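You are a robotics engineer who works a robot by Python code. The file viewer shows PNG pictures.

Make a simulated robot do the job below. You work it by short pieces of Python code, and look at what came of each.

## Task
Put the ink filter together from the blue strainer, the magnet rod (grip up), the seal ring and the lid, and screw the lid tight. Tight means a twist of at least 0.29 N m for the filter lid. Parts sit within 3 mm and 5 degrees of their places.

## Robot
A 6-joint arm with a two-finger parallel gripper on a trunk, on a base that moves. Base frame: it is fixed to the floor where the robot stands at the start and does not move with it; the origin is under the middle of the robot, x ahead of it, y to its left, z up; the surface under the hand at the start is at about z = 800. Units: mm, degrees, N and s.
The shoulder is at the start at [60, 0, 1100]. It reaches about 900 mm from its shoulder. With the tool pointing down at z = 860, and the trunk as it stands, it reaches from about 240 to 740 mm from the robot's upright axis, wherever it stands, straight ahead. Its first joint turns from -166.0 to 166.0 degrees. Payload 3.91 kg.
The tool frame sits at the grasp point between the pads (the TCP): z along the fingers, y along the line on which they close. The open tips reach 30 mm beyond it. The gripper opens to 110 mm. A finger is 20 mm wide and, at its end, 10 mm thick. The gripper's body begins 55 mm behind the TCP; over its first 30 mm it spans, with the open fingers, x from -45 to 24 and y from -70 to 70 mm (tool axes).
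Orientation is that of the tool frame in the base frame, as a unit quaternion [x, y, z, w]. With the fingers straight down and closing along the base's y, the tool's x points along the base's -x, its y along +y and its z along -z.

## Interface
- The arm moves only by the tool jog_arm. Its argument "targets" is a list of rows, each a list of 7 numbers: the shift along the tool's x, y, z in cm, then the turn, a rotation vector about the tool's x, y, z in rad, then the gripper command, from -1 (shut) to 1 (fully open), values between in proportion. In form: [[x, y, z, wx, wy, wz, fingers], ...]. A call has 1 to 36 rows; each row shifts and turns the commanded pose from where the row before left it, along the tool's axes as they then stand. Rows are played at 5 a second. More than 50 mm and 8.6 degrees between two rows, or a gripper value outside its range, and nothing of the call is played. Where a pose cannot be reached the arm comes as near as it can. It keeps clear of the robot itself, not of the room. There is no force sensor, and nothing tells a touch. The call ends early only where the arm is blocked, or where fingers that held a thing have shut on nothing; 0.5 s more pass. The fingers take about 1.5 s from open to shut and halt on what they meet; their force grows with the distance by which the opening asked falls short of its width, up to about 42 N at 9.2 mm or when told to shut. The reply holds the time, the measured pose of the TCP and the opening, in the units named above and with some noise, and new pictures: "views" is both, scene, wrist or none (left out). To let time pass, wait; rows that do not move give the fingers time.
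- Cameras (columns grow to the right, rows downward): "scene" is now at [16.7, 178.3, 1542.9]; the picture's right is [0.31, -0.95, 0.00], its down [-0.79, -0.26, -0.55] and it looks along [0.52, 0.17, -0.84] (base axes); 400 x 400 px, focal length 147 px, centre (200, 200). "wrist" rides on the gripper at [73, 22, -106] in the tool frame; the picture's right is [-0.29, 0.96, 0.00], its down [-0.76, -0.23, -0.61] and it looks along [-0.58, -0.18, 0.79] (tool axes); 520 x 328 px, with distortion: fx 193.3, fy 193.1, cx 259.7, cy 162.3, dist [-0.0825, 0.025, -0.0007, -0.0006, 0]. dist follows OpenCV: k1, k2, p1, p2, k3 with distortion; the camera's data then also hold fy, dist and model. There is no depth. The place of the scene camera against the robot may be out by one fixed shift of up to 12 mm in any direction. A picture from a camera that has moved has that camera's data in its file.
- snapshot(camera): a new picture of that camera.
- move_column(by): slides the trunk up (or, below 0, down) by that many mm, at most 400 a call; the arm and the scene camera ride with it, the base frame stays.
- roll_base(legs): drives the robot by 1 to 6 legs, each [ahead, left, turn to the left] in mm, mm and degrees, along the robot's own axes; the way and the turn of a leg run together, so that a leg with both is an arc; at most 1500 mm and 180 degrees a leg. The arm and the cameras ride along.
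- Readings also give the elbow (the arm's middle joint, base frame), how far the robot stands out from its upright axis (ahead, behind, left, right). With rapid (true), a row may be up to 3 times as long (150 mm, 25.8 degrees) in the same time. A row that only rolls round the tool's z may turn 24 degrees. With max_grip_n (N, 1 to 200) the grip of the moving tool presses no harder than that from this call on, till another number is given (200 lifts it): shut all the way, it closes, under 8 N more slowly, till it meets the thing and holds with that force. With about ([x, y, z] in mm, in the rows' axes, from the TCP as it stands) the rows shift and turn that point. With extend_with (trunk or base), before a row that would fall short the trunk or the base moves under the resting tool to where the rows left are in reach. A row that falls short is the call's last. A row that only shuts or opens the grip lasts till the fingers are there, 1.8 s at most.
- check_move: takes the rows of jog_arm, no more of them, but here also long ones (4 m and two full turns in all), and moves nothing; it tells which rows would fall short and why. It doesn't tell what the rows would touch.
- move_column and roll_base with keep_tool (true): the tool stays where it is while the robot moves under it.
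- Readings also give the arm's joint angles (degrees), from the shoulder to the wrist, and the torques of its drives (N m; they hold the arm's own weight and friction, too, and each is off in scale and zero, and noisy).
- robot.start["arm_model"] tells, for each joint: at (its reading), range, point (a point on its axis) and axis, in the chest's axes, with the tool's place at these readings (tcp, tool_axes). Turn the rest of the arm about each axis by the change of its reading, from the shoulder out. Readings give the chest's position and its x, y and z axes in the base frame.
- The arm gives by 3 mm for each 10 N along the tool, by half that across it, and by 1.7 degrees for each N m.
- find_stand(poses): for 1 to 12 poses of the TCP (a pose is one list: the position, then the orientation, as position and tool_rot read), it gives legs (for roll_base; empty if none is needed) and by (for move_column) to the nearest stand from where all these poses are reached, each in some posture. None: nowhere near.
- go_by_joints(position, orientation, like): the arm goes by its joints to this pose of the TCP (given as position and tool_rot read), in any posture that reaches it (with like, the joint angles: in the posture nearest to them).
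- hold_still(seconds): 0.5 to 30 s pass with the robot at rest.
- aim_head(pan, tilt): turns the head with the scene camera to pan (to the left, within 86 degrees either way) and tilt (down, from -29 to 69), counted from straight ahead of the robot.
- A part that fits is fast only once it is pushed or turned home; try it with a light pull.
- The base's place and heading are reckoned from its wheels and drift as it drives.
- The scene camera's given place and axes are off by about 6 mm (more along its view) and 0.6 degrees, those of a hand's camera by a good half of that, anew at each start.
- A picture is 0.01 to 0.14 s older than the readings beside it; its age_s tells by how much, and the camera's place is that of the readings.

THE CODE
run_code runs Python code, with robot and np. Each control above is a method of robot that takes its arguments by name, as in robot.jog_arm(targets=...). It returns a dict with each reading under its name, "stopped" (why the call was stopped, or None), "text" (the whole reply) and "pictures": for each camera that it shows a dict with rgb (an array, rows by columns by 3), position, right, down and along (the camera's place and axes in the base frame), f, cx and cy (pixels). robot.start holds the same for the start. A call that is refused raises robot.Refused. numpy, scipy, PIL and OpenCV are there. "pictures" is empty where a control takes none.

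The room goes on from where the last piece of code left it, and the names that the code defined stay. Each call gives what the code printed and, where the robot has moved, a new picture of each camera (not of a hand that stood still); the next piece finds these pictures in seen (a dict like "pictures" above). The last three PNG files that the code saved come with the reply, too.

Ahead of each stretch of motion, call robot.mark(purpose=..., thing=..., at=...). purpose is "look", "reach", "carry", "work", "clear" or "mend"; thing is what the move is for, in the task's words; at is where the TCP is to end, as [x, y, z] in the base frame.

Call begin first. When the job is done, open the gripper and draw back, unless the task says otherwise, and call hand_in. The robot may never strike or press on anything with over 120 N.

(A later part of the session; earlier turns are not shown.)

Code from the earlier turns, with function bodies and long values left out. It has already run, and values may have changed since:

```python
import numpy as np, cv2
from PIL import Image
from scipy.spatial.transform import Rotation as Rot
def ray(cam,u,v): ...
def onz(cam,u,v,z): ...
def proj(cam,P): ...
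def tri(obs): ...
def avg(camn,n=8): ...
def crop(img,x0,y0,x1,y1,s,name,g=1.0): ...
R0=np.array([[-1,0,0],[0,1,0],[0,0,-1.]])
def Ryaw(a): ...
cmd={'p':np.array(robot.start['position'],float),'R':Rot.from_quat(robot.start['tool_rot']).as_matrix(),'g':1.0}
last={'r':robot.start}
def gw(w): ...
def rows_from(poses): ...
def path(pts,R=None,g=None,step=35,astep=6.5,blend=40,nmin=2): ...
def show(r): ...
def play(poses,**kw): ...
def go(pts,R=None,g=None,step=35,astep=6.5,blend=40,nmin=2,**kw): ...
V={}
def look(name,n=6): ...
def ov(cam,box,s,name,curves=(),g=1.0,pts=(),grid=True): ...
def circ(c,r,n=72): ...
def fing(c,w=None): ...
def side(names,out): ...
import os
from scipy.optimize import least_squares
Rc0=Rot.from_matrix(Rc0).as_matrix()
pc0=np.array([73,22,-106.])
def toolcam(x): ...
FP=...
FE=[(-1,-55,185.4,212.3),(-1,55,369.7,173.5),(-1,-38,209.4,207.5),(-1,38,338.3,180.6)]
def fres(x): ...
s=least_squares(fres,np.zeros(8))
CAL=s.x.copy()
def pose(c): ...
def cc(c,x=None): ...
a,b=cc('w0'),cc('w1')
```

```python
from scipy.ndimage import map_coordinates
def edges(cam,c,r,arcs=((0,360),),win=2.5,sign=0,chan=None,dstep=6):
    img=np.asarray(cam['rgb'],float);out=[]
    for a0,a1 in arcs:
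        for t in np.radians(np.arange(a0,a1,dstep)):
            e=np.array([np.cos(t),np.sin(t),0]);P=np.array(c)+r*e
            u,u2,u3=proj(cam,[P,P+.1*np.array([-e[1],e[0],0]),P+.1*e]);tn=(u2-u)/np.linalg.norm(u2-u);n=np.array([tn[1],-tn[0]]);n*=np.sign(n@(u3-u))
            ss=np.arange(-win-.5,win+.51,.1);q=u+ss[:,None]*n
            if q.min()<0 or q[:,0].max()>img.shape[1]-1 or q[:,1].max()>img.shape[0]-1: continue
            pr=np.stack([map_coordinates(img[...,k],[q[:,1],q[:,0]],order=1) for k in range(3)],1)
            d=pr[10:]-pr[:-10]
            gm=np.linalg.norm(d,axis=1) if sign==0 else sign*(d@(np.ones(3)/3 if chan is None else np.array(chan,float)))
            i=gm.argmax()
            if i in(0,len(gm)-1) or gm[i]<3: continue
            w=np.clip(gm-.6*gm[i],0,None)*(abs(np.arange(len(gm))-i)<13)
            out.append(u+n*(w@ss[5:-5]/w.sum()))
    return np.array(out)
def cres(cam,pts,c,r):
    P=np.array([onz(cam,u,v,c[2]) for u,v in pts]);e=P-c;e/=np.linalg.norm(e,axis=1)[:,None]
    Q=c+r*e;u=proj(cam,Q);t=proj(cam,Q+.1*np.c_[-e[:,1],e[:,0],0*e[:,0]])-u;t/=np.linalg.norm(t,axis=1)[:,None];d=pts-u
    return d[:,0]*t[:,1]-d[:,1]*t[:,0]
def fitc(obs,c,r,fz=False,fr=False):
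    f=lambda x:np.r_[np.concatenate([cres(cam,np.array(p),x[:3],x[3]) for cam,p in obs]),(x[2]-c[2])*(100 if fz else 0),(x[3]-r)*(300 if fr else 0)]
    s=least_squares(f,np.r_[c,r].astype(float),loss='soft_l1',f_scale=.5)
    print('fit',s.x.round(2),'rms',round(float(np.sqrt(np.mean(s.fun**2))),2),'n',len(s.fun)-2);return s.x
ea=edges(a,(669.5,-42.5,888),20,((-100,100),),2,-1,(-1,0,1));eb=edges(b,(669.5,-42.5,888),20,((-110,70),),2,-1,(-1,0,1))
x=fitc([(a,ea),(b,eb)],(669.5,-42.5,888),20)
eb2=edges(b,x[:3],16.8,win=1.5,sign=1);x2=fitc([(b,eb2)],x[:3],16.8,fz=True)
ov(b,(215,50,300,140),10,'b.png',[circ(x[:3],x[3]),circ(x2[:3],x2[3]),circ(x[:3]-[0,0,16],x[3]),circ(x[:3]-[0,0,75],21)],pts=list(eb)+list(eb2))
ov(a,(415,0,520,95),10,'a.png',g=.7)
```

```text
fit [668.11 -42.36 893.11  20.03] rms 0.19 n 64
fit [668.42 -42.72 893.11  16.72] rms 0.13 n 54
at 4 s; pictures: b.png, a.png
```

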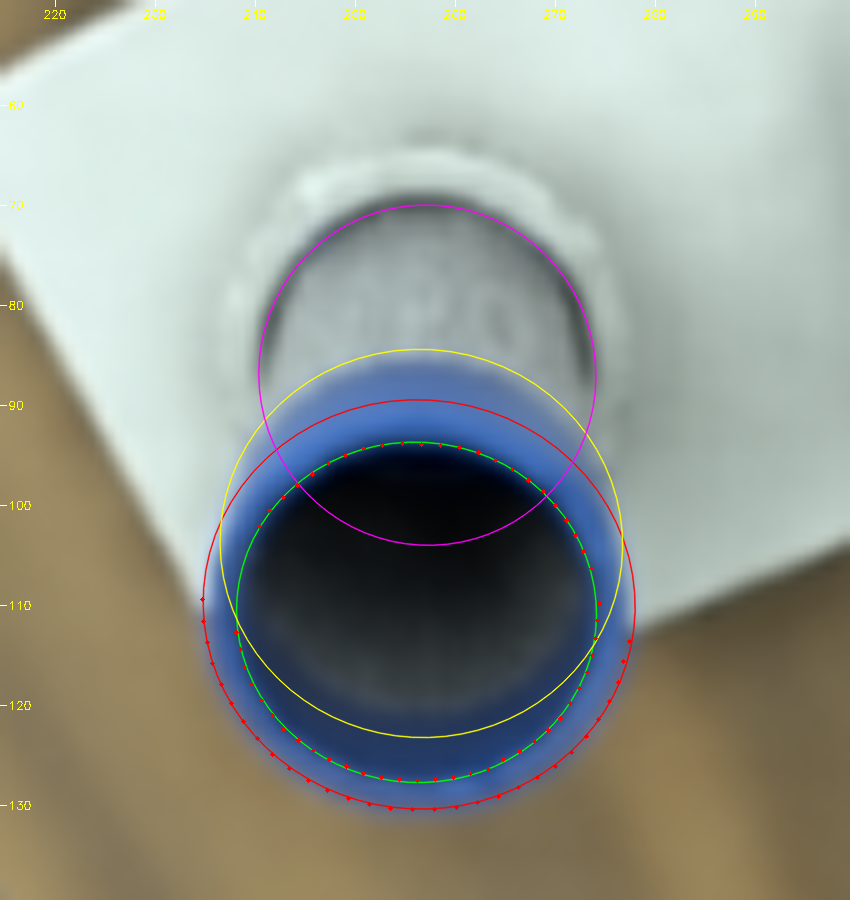

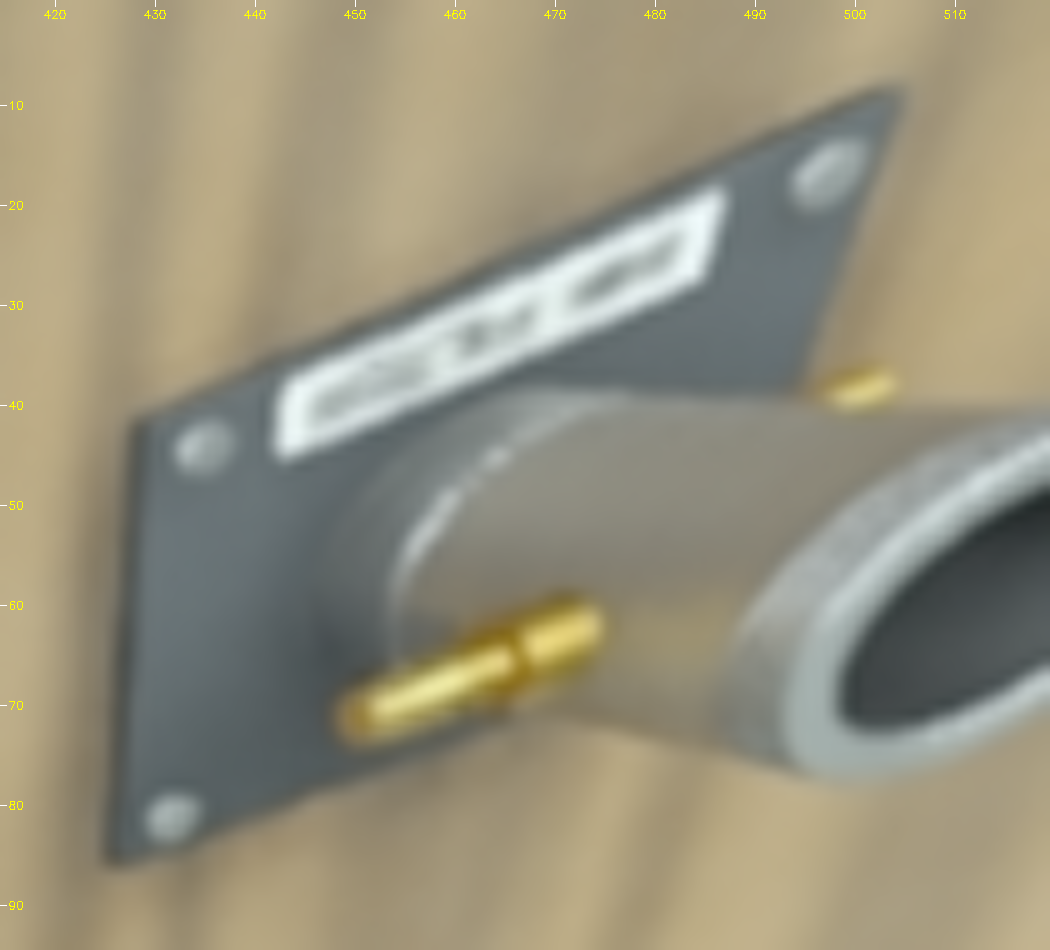

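```python
for z in (895,905,915):
    c0=onz(a,515,59,z)
    e=edges(a,c0,21,win=3.5,sign=1);x=fitc([(a,e)],c0,21,fz=True)
    e2=edges(a,x[:3],28,((-70,40),),win=3);x2=fitc([(a,e2)],x[:3],28,fz=True)
for z in(800,806):
    print([onz(a,*uv,z).round(1) for uv in[(435,44.2),(497.3,17),(431.8,81.2)]],(onz(a,497.3,17,z)+onz(a,431.8,81.2,z))/2)
c0=onz(a,515,59,905);x=fitc([(a,e)],c0,21,fz=True)
ov(a,(415,0,520,95),10,'a.png',[circ(x[:3],x[3]),circ(x[:3],28),circ(x[:3]-[0,0,90],28)],g=.7,pts=e)
# rod
c0=np.array([643,130,910.]);
for z in (905,912,919):
    c0=onz(b,497,18,z);e=edges(b,c0,10,((-10,170),),win=3);x=fitc([(b,e)],c0,10,fz=True)
for z in (880,887,894):
    c0=onz(b,465,20,z);e=edges(b,c0,19,((-170,10),),win=4);x=fitc([(b,e)],c0,18,fz=True)
for z in (815,825,835):
    c0=onz(b,402,21,z);e=edges(b,c0,16,((-220,10),),win=4,sign=1);x=fitc([(b,e)],c0,16,fz=True)
for z in (893,):
    c0=onz(b,353,69,z);e=edges(b,c0,16.7,((120,330),),win=3,sign=1);x=fitc([(b,e)],c0,16.7,fz=True)
```

```text
fit [552.59 300.36 895.    18.79] rms 0.14 n 32
fit [555.32 299.14 895.    23.29] rms 0.57 n 15
fit [547.7  288.97 905.    18.27] rms 0.14 n 32
fit [550.92 287.41 905.    22.17] rms 0.53 n 17
fit [542.78 277.58 915.    17.76] rms 0.15 n 32
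fit [544.69 275.16 915.    22.95] rms 0.41 n 14
[array([515., 238., 800.]), array([501.4, 338.6, 800. ]), array([595.2, 248.9, 800. ])] [548.26668923 293.7350648  800.        ]
[array([513.2, 233.4, 806. ]), array([499.7, 332.7, 806. ]), array([592.3, 244.1, 806. ])] [545.99999144 288.42589085 806.        ]
fit [547.69 288.98 905.    18.29] rms 0.15 n 32
fit [645.85 136.79 905.     8.74] rms 0.05 n 16
fit [643.59 129.83 912.     8.64] rms 0.05 n 15
fit [641.52 122.85 919.     8.54] rms 0.05 n 11
fit [648.26 136.42 880.    14.92] rms 1.48 n 15
fit [647.18 129.08 887.    13.16] rms 1.86 n 16
fit [643.33 122.74 894.    14.61] rms 1.49 n 20
fit [643.55 129.56 815.    17.39] rms 0.12 n 31
fit [641.86 123.59 825.    16.7 ] rms 0.12 n 30
fit [640.16 117.67 835.    16.05] rms 0.11 n 29
fit [656.47  46.16 893.    18.1 ] rms 0.77 n 33
at 4 s; pictures: a.png
```

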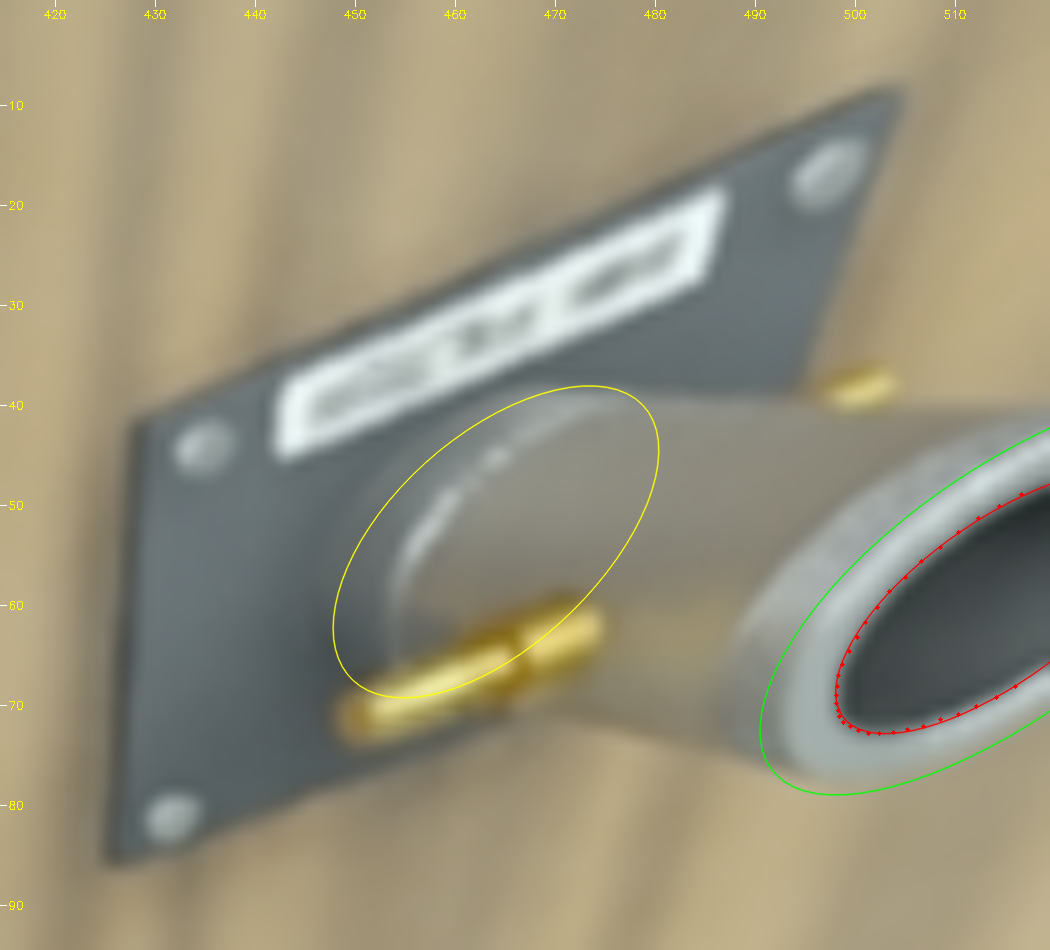

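```python
def now():
    return pose(robot.snapshot(camera='wrist')['pictures']['wrist'])
def sync(rot=True):
    p,R=now();cmd['p']=p
    if rot:cmd['R']=R
def look(name,n=6):
    c=avg('wrist',n);c['w']=last['r']['grip_width'];c['cmd']=cmd['p'].copy();V[name]=c;d=cc(c)
    print(name,'tcp',d['tcp'].round(2),'-cmd',(d['tcp']-cmd['p']).round(2),'rot',np.degrees(Rot.from_matrix(d['R']@cmd['R'].T).as_rotvec()).round(2));return d
sync()
robot.mark(purpose='reach',thing='blue strainer',at=[668.3,-42.5,913])
go([(668.3,-42.5,928)],R0,gw(62),step=25)
c=look('w2')
e3=edges(c,(668.3,-42.6,893),16.7,win=4,sign=1)
x=fitc([(b,eb2),(c,e3)],(668.3,-42.6,893),16.7)
ov(c,(195,85,335,195),7,'a.png',[circ(x[:3],x[3]),circ(x[:3],20),circ(x[:3]-[0,0,12],20)]+fing(c),pts=e3)
```

```text
t 4.4 stop None pos [667.0, -43.2, 930.6] err [-1.3 -0.7  2.6] aerr [0.   0.23 0.  ] w 62.3
  q [4.1, 62.8, 0.0, 50.1, 0.0, 67.2, -4.1] tau [-0.36, -20.66, -0.55, -7.21, -0.07, -0.06, 0.01]
w2 tcp [667.29 -43.27 929.01] -cmd [-1.01 -0.77  1.01] rot [-0.16  0.12  0.02]
fit [665.77 -42.2  899.82  16.2 ] rms 0.79 n 110
at 4 s; pictures: scene, wrist, a.png
```

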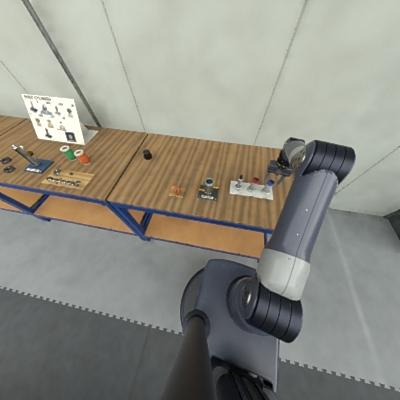

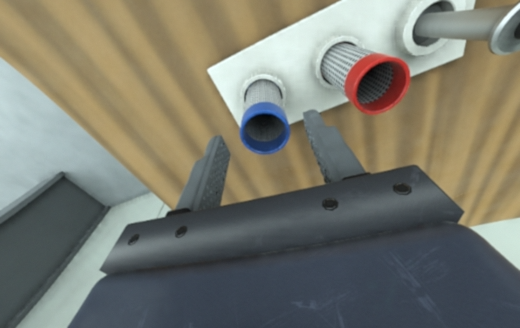

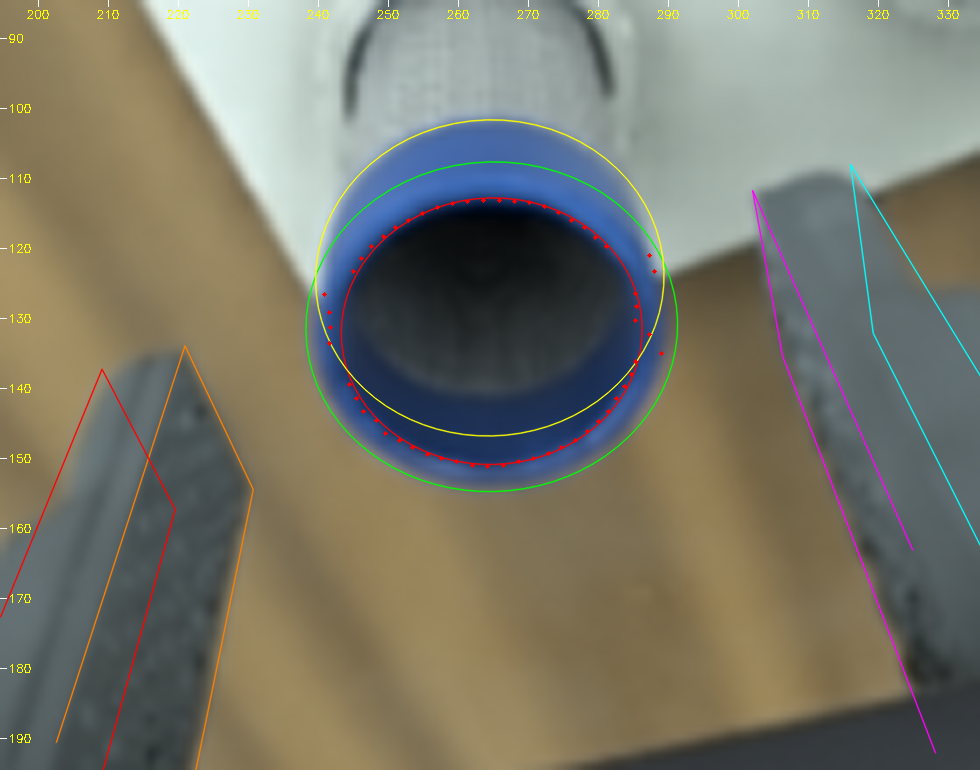

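```python
e3=edges(c,x[:3],x[3],win=1.3,sign=1)
e3o=edges(c,x[:3],19.5,((-110,70),),2,-1,(-1,0,1))
ea2=edges(a,(668.3,-42.6,893),16.7,win=1.2,sign=1)
fitc([(b,eb2),(c,e3)],x[:3],16.7);fitc([(a,ea2),(c,e3)],x[:3],16.7);fitc([(a,ea2),(b,eb2)],x[:3],16.7);fitc([(a,ea2),(b,eb2),(c,e3)],x[:3],16.7)
fitc([(a,ea),(b,eb),(c,e3o)],x[:3],20)
def corner(cam,u,v,w=4):
    g=np.asarray(cam['rgb'],np.float32)[...,2].copy()
    return cv2.cornerSubPix(g,np.array([[[u,v]]],np.float32),(w,w),(1,1),(3,50,1e-3))[0,0].astype(float)
k=[corner(a,290.5,127.3),corner(b,207.3,61.3),corner(c,206.5,69)];print(k)
print(tri([(a,*k[0]),(b,*k[1])]),tri([(a,*k[0]),(c,*k[2])]),tri([(b,*k[1]),(c,*k[2])]))
k2=[corner(b,433.5,49),corner(c,464,55)];print(k2,tri([(b,*k2[0]),(c,*k2[1])]))
for z in(796,800,804,808):
    print(z,[onz(a,*corner(a,*uv),z).round(1) for uv in[(290.5,127.3),(301.7,156.3),(395,86)]],onz(b,*k[1],z).round(1),onz(b,*k2[0],z).round(1),onz(c,*k[2],z).round(1),onz(c,*k2[1],z).round(1))
eb_s=edges(b,(643.5,129.5,815),17.4,((-220,10),),win=2,sign=1);ec_s=edges(c,(643.5,129.5,815),17.4,((-220,10),),win=3,sign=1);ea_s=edges(a,(643.5,129.5,815),17.4,((-250,-50),),win=2,sign=1)
fitc([(b,eb_s),(c,ec_s)],(643.5,129.5,815),17.4);fitc([(a,ea_s),(b,eb_s),(c,ec_s)],(643.5,129.5,815),17.4)
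```

```text
fit [665.86 -42.25 899.61  16.19] rms 0.35 n 110
fit [668.25 -43.14 894.91  16.79] rms 0.43 n 116
fit [668.13 -42.59 893.73  16.56] rms 0.25 n 114
fit [667.6  -42.73 895.73  16.58] rms 0.44 n 170
fit [667.26 -42.53 896.31  19.63] rms 0.46 n 94
[array([290.42486572, 127.24732208]), array([207.16229248,  61.28248596]), array([206.203125  ,  69.34566498])]
(array([623.1, -94.9, 795.8]), [0.5, 0.5]) (array([622.4, -95.3, 797.9]), [1.0, 1.0]) (array([621.4, -90.2, 815.6]), [0.6, 0.6])
[array([432.7906189 ,  48.81718445]), array([462.53729248,  55.43307877])] (array([686.3, 179.9, 800.3]), [0.1, 0.1])
796 [array([622.7, -94.6, 796. ]), array([724.1, -80.3, 796. ]), array([585.7, 166. , 796. ])] [623.3 -95.3 796. ] [687.8 183.1 796. ] [623.2 -96.7 796. ] [687.9 183.8 796. ]
800 [array([620.5, -94.7, 800. ]), array([721. , -80.5, 800. ]), array([583.8, 163.6, 800. ])] [623.  -94.1 800. ] [686.5 180.1 800. ] [622.8 -95.5 800. ] [686.4 180.2 800. ]
804 [array([618.4, -94.8, 804. ]), array([718. , -80.8, 804. ]), array([582. , 161.2, 804. ])] [622.7 -93.  804. ] [685.2 177.1 804. ] [622.3 -94.3 804. ] [684.8 176.6 804. ]
808 [array([616.2, -94.9, 808. ]), array([714.9, -81. , 808. ]), array([580.2, 158.8, 808. ])] [622.4 -91.9 808. ] [683.9 174.  808. ] [621.9 -93.1 808. ] [683.3 173.  808. ]
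fit [643.23 128.88 816.13  17.26] rms 0.19 n 62
fit [643.13 128.41 816.55  17.13] rms 0.33 n 88
at 4 s; pictures: none, as the robot has not moved
```

```python
def grip(g,**kw):
    return play([(cmd['p'],cmd['R'],g)],**kw)
P=path([(668.8,-42.2,913.5)],step=12);P.append((P[-1][0],P[-1][1],-1.0))
play(P,max_grip_n=25)
d=look('w3')
e4=edges(d,(668,-42.7,895),16.6,win=2.5,sign=1)
x=fitc([(d,e4)],(668,-42.7,895),16.6,fr=True)
ov(d,(195,75,335,195),7,'a.png',[circ(x[:3],x[3]),circ(x[:3],19.5),circ(x[:3]-[0,0,12],19.5)]+fing(d),pts=e4)
```

```text
t 6.6 stop None pos [669.0, -41.8, 914.9] err [0.2 0.4 1.4] aerr [0.   0.11 0.  ] w 36.9
  q [4.0, 64.1, 0.0, 50.1, 0.0, 65.8, -4.0] tau [-0.54, -20.95, -0.55, -7.82, -0.07, 0.09, -0.01]
w3 tcp [669.19 -43.14 913.74] -cmd [ 0.39 -0.94  0.24] rot [-0.1  -0.   -0.05]
fit [667.84 -43.56 896.49  16.6 ] rms 1.07 n 55
at 7 s; pictures: scene, wrist, a.png
```

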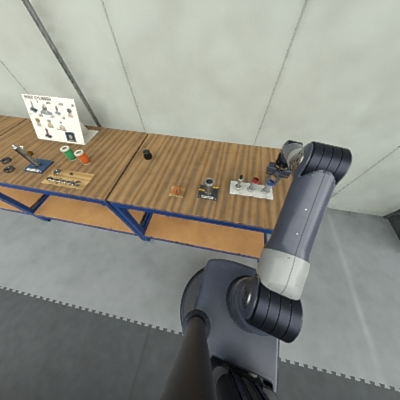

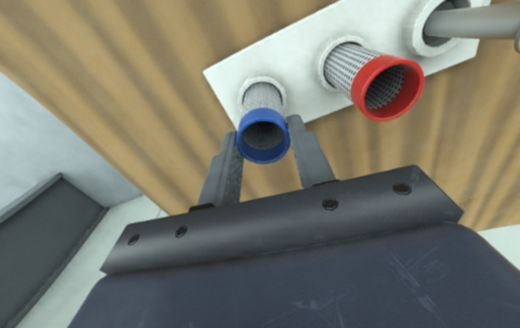

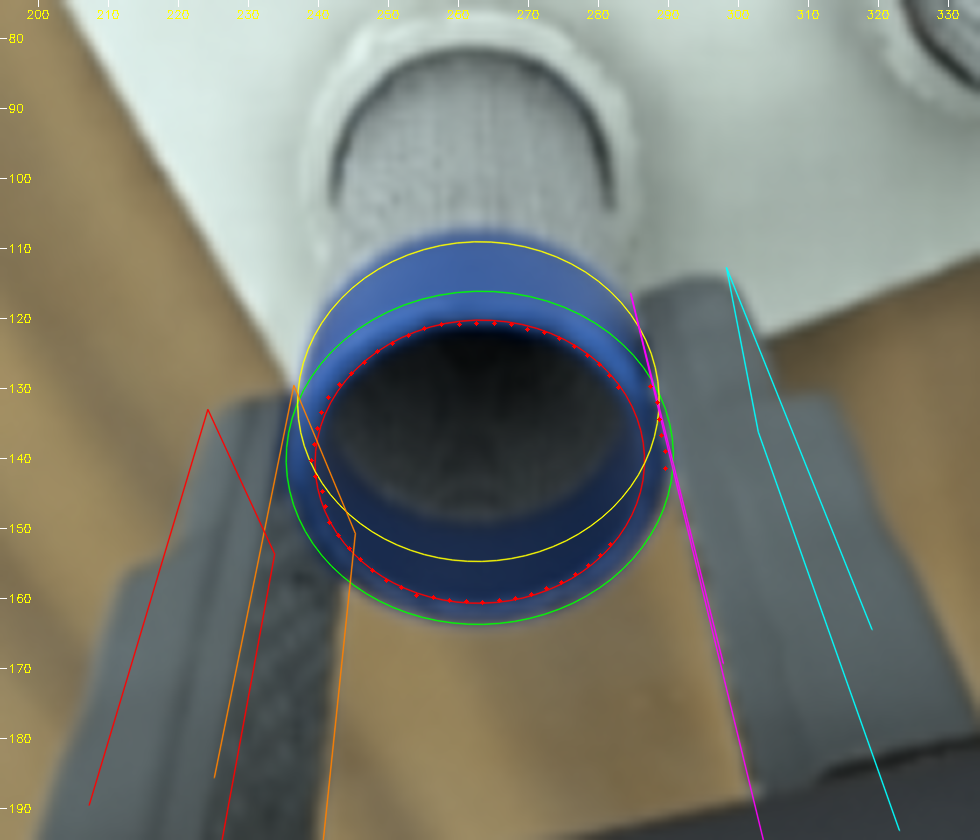

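```python
robot.mark(purpose='carry',thing='blue strainer',at=[549,291,935])
go([(668.8,-42.2,1050),(563,240,1045)],R0,blend=60)
d=look('w4')
ov(d,(215,10,375,175),6,'a.png',[circ((548,289,905),18.5),circ((548,289,905),25.5)])
```

```text
t 10.6 stop None pos [561.8, 241.1, 1046.9] err [-1.2  1.1  1.9] aerr [-0.11  0.11  0.  ] w 36.9
  q [-25.6, 46.0, 0.0, 60.0, 0.0, 74.0, 25.6] tau [-0.27, -17.75, -0.53, -8.07, -0.06, 0.02, -0.03]
w4 tcp [ 561.49  240.29 1046.08] -cmd [-1.51  0.29  1.08] rot [-0.12 -0.1   0.01]
at 11 s; pictures: scene, wrist, a.png
```

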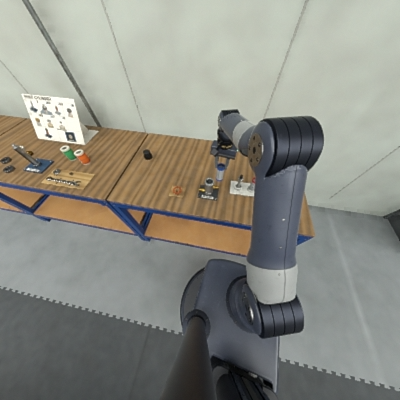

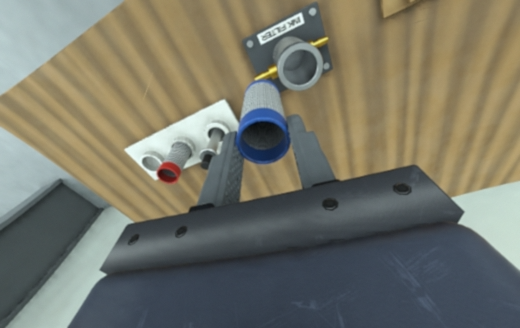

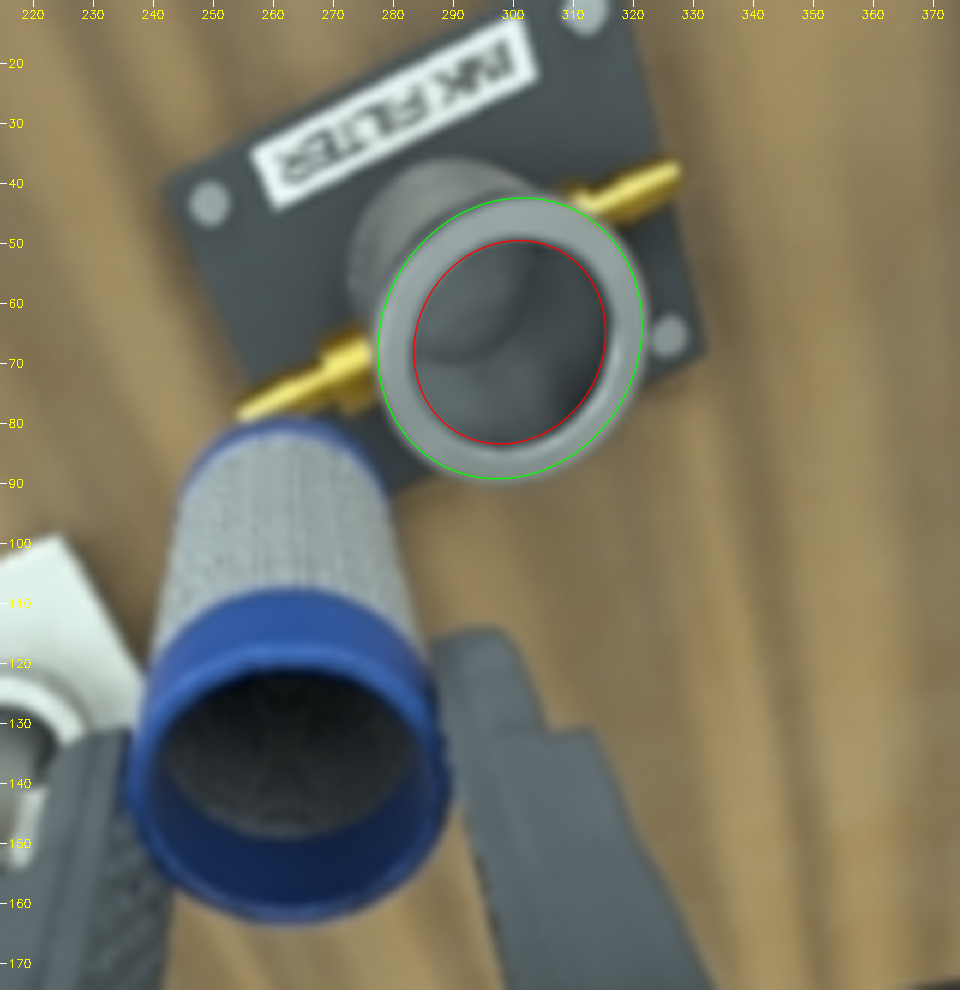

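```python
eh0=edges(a,(547.7,289,905),18.3,win=2,sign=1)
eh4=edges(d,(548,289,905),18.8,win=2,sign=1);eh4o=edges(d,(548,289,905),26,((-60,120),),win=2,sign=-1)
H=fitc([(a,eh0),(d,eh4)],(548,289,905),18.5);Ho=fitc([(d,eh4o)],H[:3],26,fz=True);fitc([(d,eh4)],H[:3],19,fz=True)
print('screws',tri([(a,435,44.2),(d,249.3,43.3)]),tri([(a,497.3,17),(d,312.1,11.2)]))
ef=edges(d,(548,289,815),19,((-40,60),),win=3,sign=-1)
for z in(805,812,820): fitc([(d,ef)],(548,289,z),H[3],fz=True,fr=True)
t=d['tcp']
ei=edges(d,t+[-1.3,-.4,-17.3],16.6,((-80,50),(100,240)),win=1.5,sign=1);eo=edges(d,t+[-1.3,-.4,-17.3],19.5,((-60,60),),2,-1,(-1,0,1))
print('tcp',t)
xi=fitc([(d,ei)],t+[-1.3,-.4,-17.3],16.6,fr=True);print(xi[:3]-t)
xo=fitc([(d,eo)],xi[:3],19.5,fz=True);print(xo[:3]-t)
eb_=edges(d,t+[-1,0,-114],18.3,((90,240),),2.5,-1,(0,0,1))
for L in(106,110,114,118):
    xb=fitc([(d,eb_)],t+[-1,0,-L],18,fz=True);print(L,xb[:3]-t)
ov(d,(225,35,335,170),7,'a.png',[circ(H[:3],H[3]),circ(Ho[:3],Ho[3]),circ(t+[-1,0,-114],18.3),circ(xi[:3],xi[3]),circ(xo[:3],xo[3]),circ((H[0],H[1],812),H[3])],pts=list(eb_)+list(ef))
```

```text
fit [547.85 289.12 905.94  19.26] rms 0.41 n 95
fit [548.08 289.21 905.94  26.15] rms 0.12 n 30
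fit [548.06 289.06 905.94  19.37] rms 0.21 n 60
screws (array([514.5, 234.2, 804.7]), [0.9, 0.9]) (array([500.8, 333.4, 805. ]), [0.8, 0.8])
fit [548.13 290.74 805.    19.26] rms 0.66 n 17
fit [546.53 290.08 812.    19.26] rms 0.68 n 17
fit [544.69 289.33 820.    19.26] rms 0.71 n 17
tcp [ 561.49397915  240.2893616  1046.07784279]
fit [ 560.48  239.55 1028.2    16.6 ] rms 0.13 n 44
[ -1.0152182   -0.73453884 -17.87294765]
fit [ 561.36  239.55 1028.2    18.8 ] rms 0.08 n 20
[ -0.12986754  -0.73720389 -17.87294765]
fit [558.61 240.6  940.08  18.28] rms 0.62 n 25
106 [  -2.88729803    0.30890088 -106.        ]
fit [559.92 240.25 936.08  18.64] rms 0.62 n 25
110 [-1.57520052e+00 -3.49428906e-02 -1.10000000e+02]
fit [561.23 239.91 932.08  18.99] rms 0.62 n 25
114 [  -0.263095     -0.37879131 -114.        ]
fit [562.54 239.57 928.08  19.35] rms 0.62 n 25
118 [   1.04900736   -0.72263779 -118.        ]
at 11 s; pictures: a.png
```

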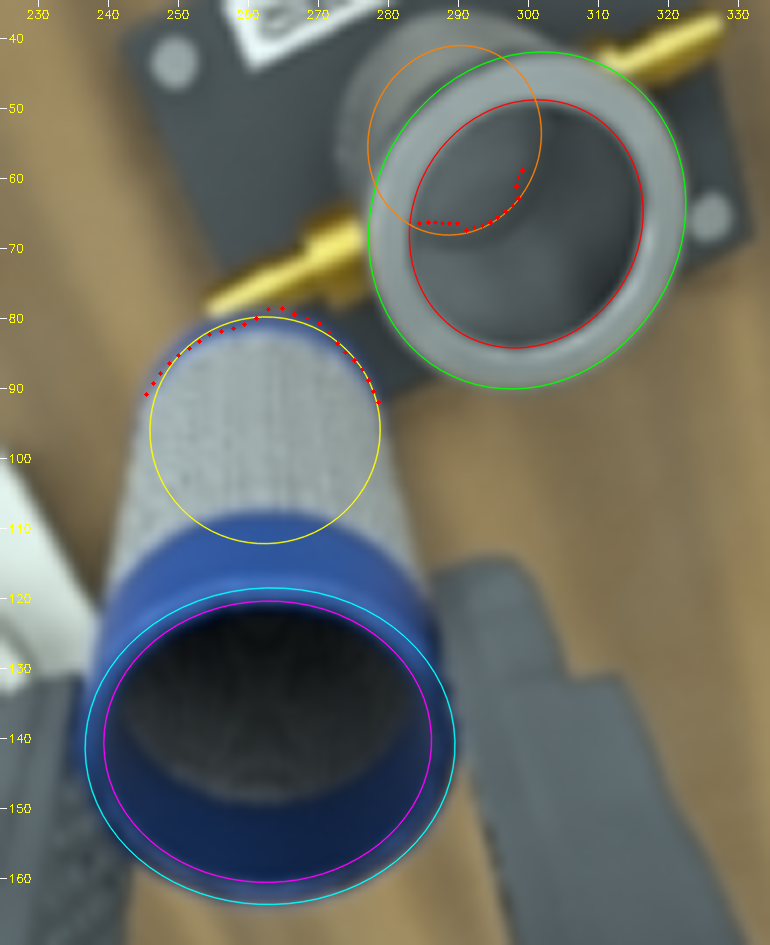

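```python
go([(549.2,289.5,1036),(549.2,289.5,1023)],R0,step=20,blend=10)
d=look('w5');t=d['tcp']
e5o=edges(d,H[:3],26.1,((80,250),),win=2,sign=-1);xh=fitc([(d,e5o)],H[:3],26.15,fz=True,fr=True);fitc([(d,e5o)],H[:3],26.15,fz=True)
ov(d,(228,60,300,125),14,'a.png',[circ(xh[:3],19.4),circ(xh[:3],xh[3]),circ(t+[-.3,-.4,-114],19)],pts=list(e5o))
ov(d,(228,60,300,125),14,'b.png')
```

```text
t 12.0 stop None pos [548.2, 290.2, 1024.4] err [-1.   0.7  1.4] aerr [-0.11  0.11  0.  ] w 36.9
  q [-30.6, 49.0, 0.0, 58.7, 0.0, 72.3, 30.6] tau [-0.8, -17.57, -0.55, -8.38, -0.08, -0.03, 0.07]
w5 tcp [ 548.04  288.83 1023.21] -cmd [-1.16 -0.67  0.21] rot [-0.14 -0.04 -0.08]
fit [548.68 289.66 905.94  26.15] rms 0.26 n 28
fit [549.21 289.44 905.94  26.63] rms 0.22 n 28
at 12 s; pictures: scene, wrist, a.png, b.png
```

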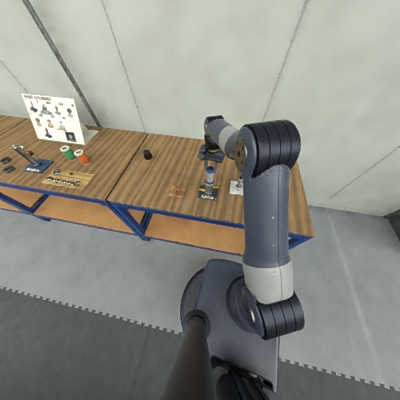

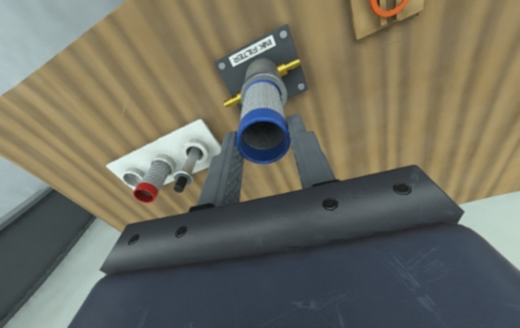

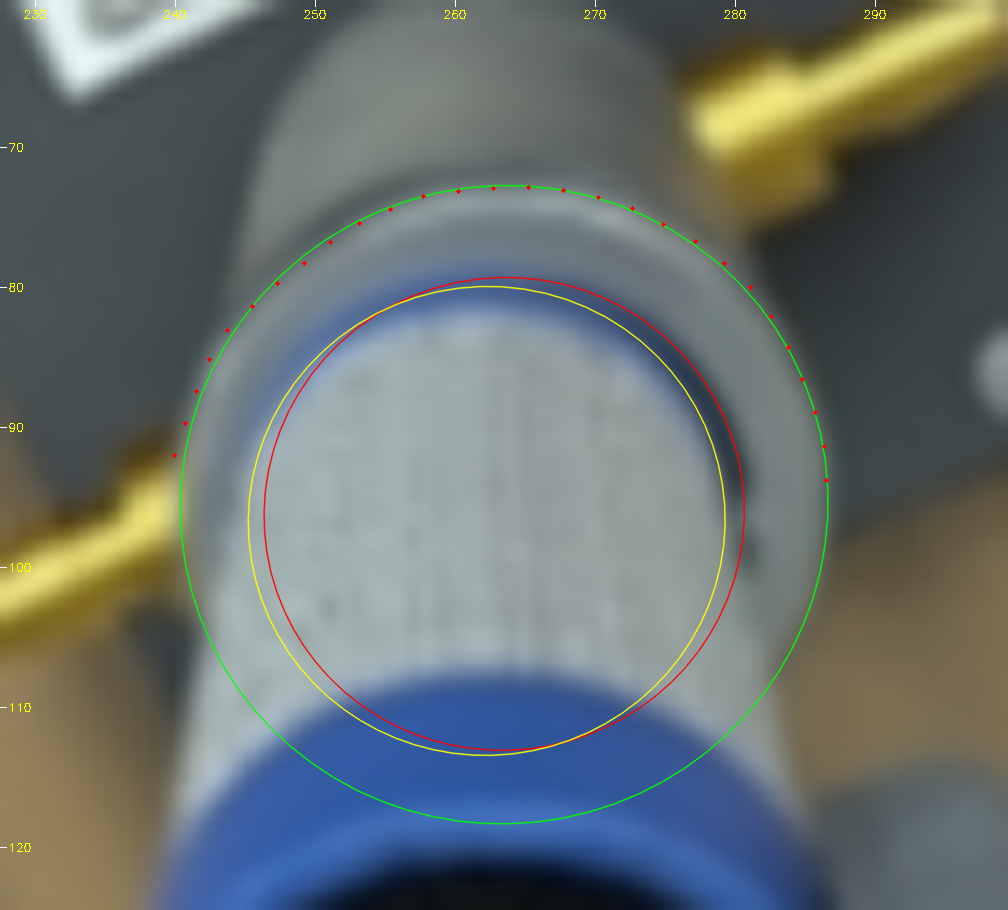

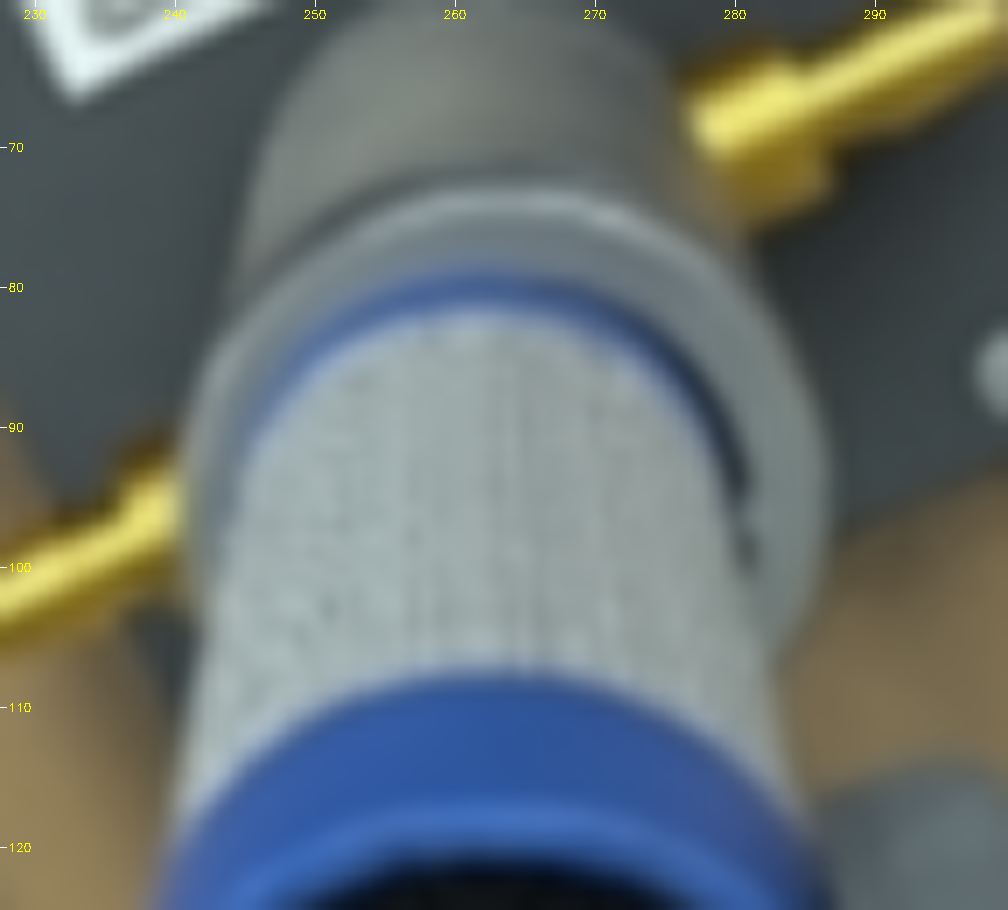

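```python
p0=np.array([550.5,290.8,1022.5])
play([(p0,R0,-1),(p0-[0,0,1],R0,-1),(p0-[0,0,3],R0,-1),(p0-[0,0,6],R0,-1),(p0-[0,0,9],R0,-1)])
d=look('w6');t=d['tcp']
e6o=edges(d,H[:3],26.1,((80,250),),win=2,sign=-1);xh=fitc([(d,e6o)],H[:3],26.15,fz=True,fr=True)
ov(d,(228,60,300,170),9,'t1.png',[circ(xh[:3],19.4),circ(xh[:3],xh[3]),circ(t+[-1,-.7,-17.9],16.6)])
ov(d,(228,60,300,170),9,'t2.png');side(['t1.png','t2.png'],'a.png');os.remove('t1.png');os.remove('t2.png')
```

```text
t 13.3 stop None pos [551.3, 291.4, 1016.1] err [0.8 0.6 2.6] aerr [-0.23 -0.11  0.  ] w 36.9
  q [-30.6, 50.0, 0.0, 58.5, 0.0, 71.4, 30.6] tau [-0.2, -17.46, -0.12, -7.65, 0.07, 0.16, -0.02]
w6 tcp [ 550.65  290.02 1015.  ] -cmd [ 0.15 -0.78  1.5 ] rot [-0.15 -0.11 -0.15]
fit [548.87 289.47 905.94  26.15] rms 0.33 n 28
at 13 s; pictures: scene, wrist, a.png
```

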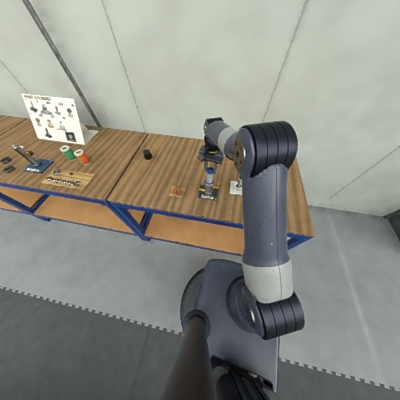

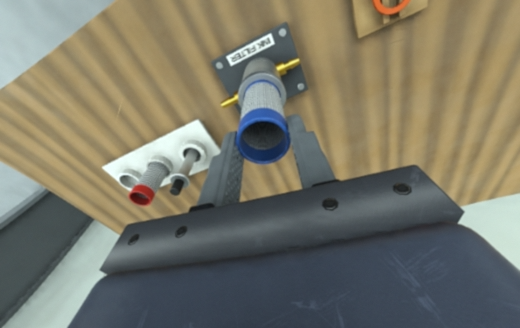

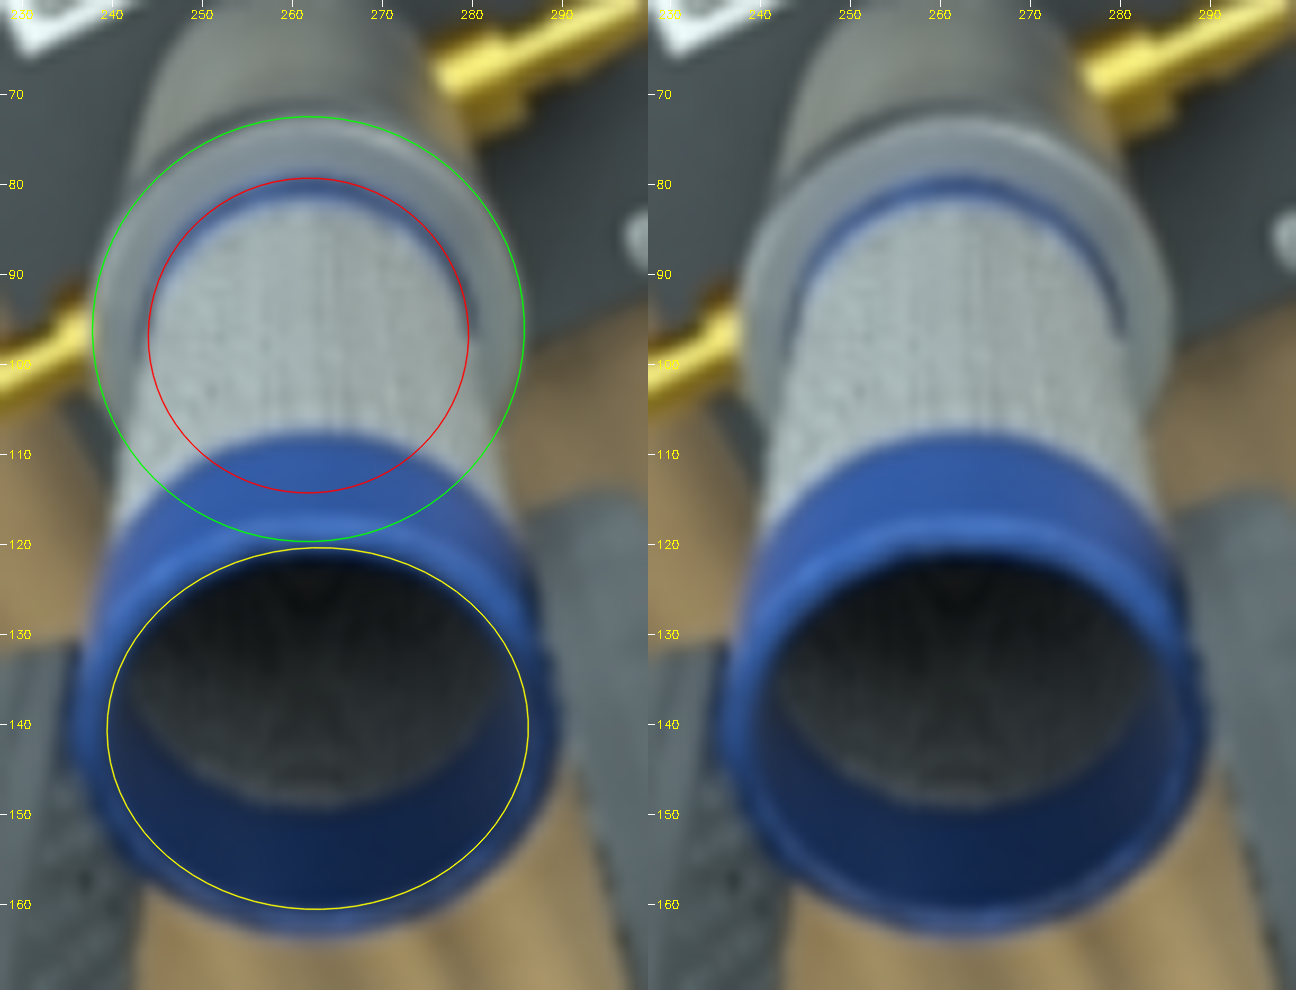

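```python
r=go([(550.2,290.8,1002)],step=6)
d=look('w7',3);t=d['tcp']
ov(d,(228,60,300,170),9,'a.png',[circ(t+[-1,-.7,-17.9],16.6)])
if t[2]-cmd['p'][2]<2.2 and r['joint torques'][1]<-16.3:
    r=go([(549.7,290.6,945)],step=14)
    d=look('w8');t=d['tcp']
    ov(d,(210,70,320,180),8,'b.png',[circ(t+[-1,-.7,-17.9],16.6),circ(xh[:3],26.15)])
```

```text
t 14.2 stop None pos [549.9, 291.3, 1004.3] err [-0.3  0.5  2.3] aerr [-0.23 -0.57  0.  ] w 36.9
  q [-30.8, 50.6, 0.0, 59.7, -0.4, 69.3, 30.9] tau [-1.88, -17.88, -0.51, -6.09, 0.52, 0.68, 0.02]
w7 tcp [ 550.74  290.67 1002.77] -cmd [ 0.54 -0.13  0.77] rot [-0.22 -0.53 -0.1 ]
t 15.7 stop None pos [550.6, 290.8, 948.4] err [0.9 0.2 3.4] aerr [-0.11 -0.46  0.  ] w 36.9
  q [-30.7, 55.1, 0.0, 61.8, -0.3, 62.7, 30.8] tau [-2.0, -16.81, -0.41, -5.13, 0.7, 0.86, -0.05]
w8 tcp [549.97 290.47 947.26] -cmd [ 0.27 -0.13  2.26] rot [-0.07 -0.42 -0.01]
at 16 s; pictures: scene, wrist, a.png, b.png
```

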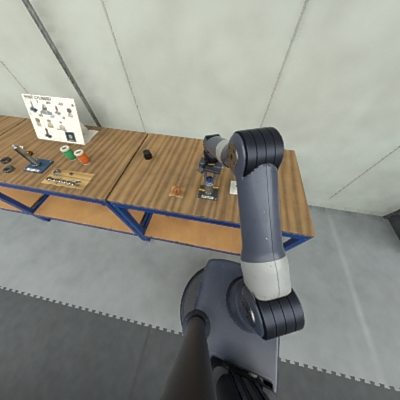

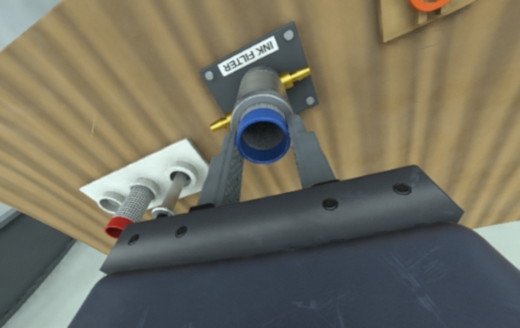

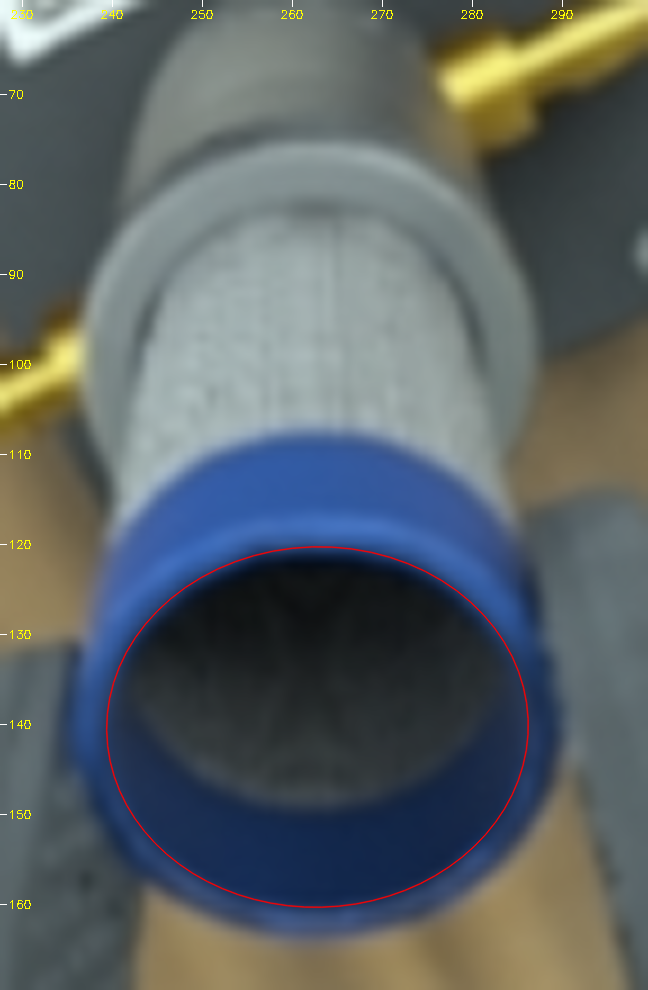

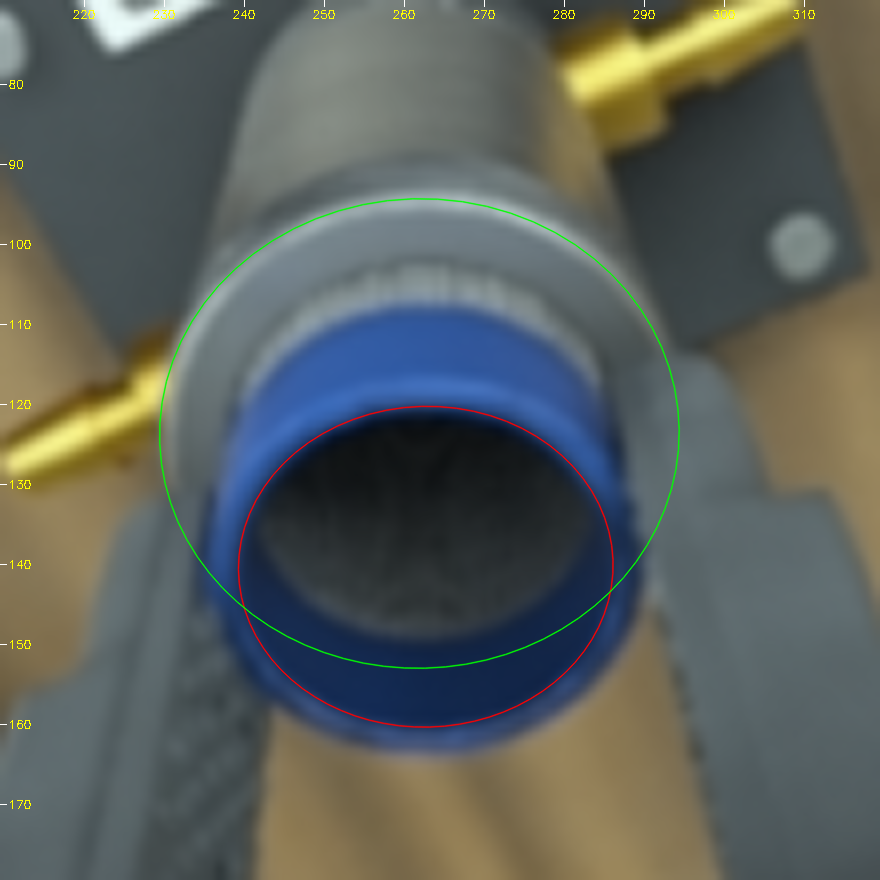

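```python
r=go([(550.5,290.5,935.5)],step=5)
d=look('w9');t=d['tcp']
e=edges(d,H[:3],26.1,((90,240),),win=3,sign=-1)
ov(d,(210,70,320,180),8,'b.png',[circ(t+[-1,-.7,-17.9],16.6),circ(xh[:3],26.15)])
```

```text
t 16.5 stop None pos [550.1, 291.2, 940.3] err [-0.4  0.7  4.8] aerr [ 0.   -0.34  0.11] w 36.9
  q [-30.6, 55.9, 0.0, 61.9, -0.2, 61.8, 30.7] tau [-1.97, -15.02, -0.5, -3.91, 0.58, 1.02, -0.09]
w9 tcp [550.4  290.07 938.72] -cmd [-0.1  -0.43  3.22] rot [ 0.03 -0.34 -0.06]
at 17 s; pictures: scene, wrist, b.png
```

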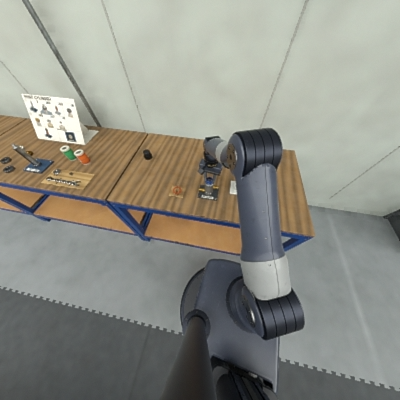

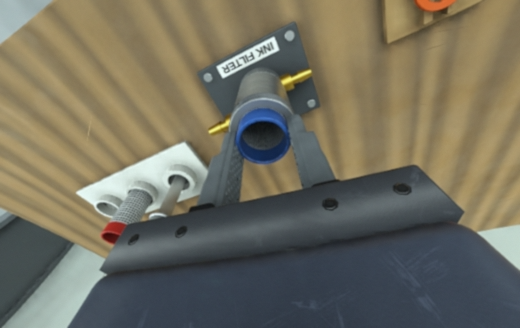

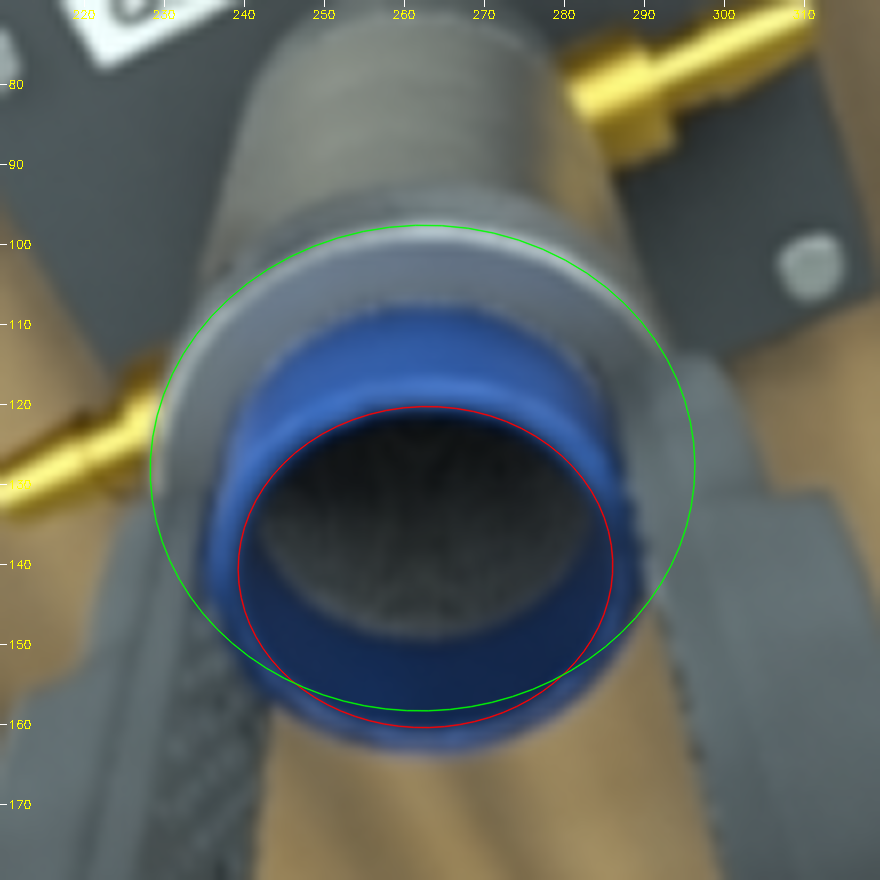

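```python
robot.mark(purpose='work',thing='blue strainer',at=[550.5,290.3,937])
r=go([(550.7,290.5,931.5)],step=3)
d=look('w10');t=d['tcp']
ov(d,(210,70,320,180),8,'b.png',[circ(t+[-1,-.7,-17.9],16.6),circ(xh[:3],26.15)])
```

```text
t 17.1 stop None pos [550.1, 291.2, 940.3] err [-0.6  0.7  8.8] aerr [ 0.   -0.23  0.11] w 36.9
  q [-30.6, 56.1, 0.0, 61.5, -0.1, 62.2, 30.6] tau [-1.32, -11.93, -0.69, -3.58, 0.49, -0.1, -0.06]
w10 tcp [552.39 290.13 938.93] -cmd [ 1.69 -0.37  7.43] rot [ 0.06 -0.28 -0.06]
at 17 s; pictures: scene, wrist, b.png
```

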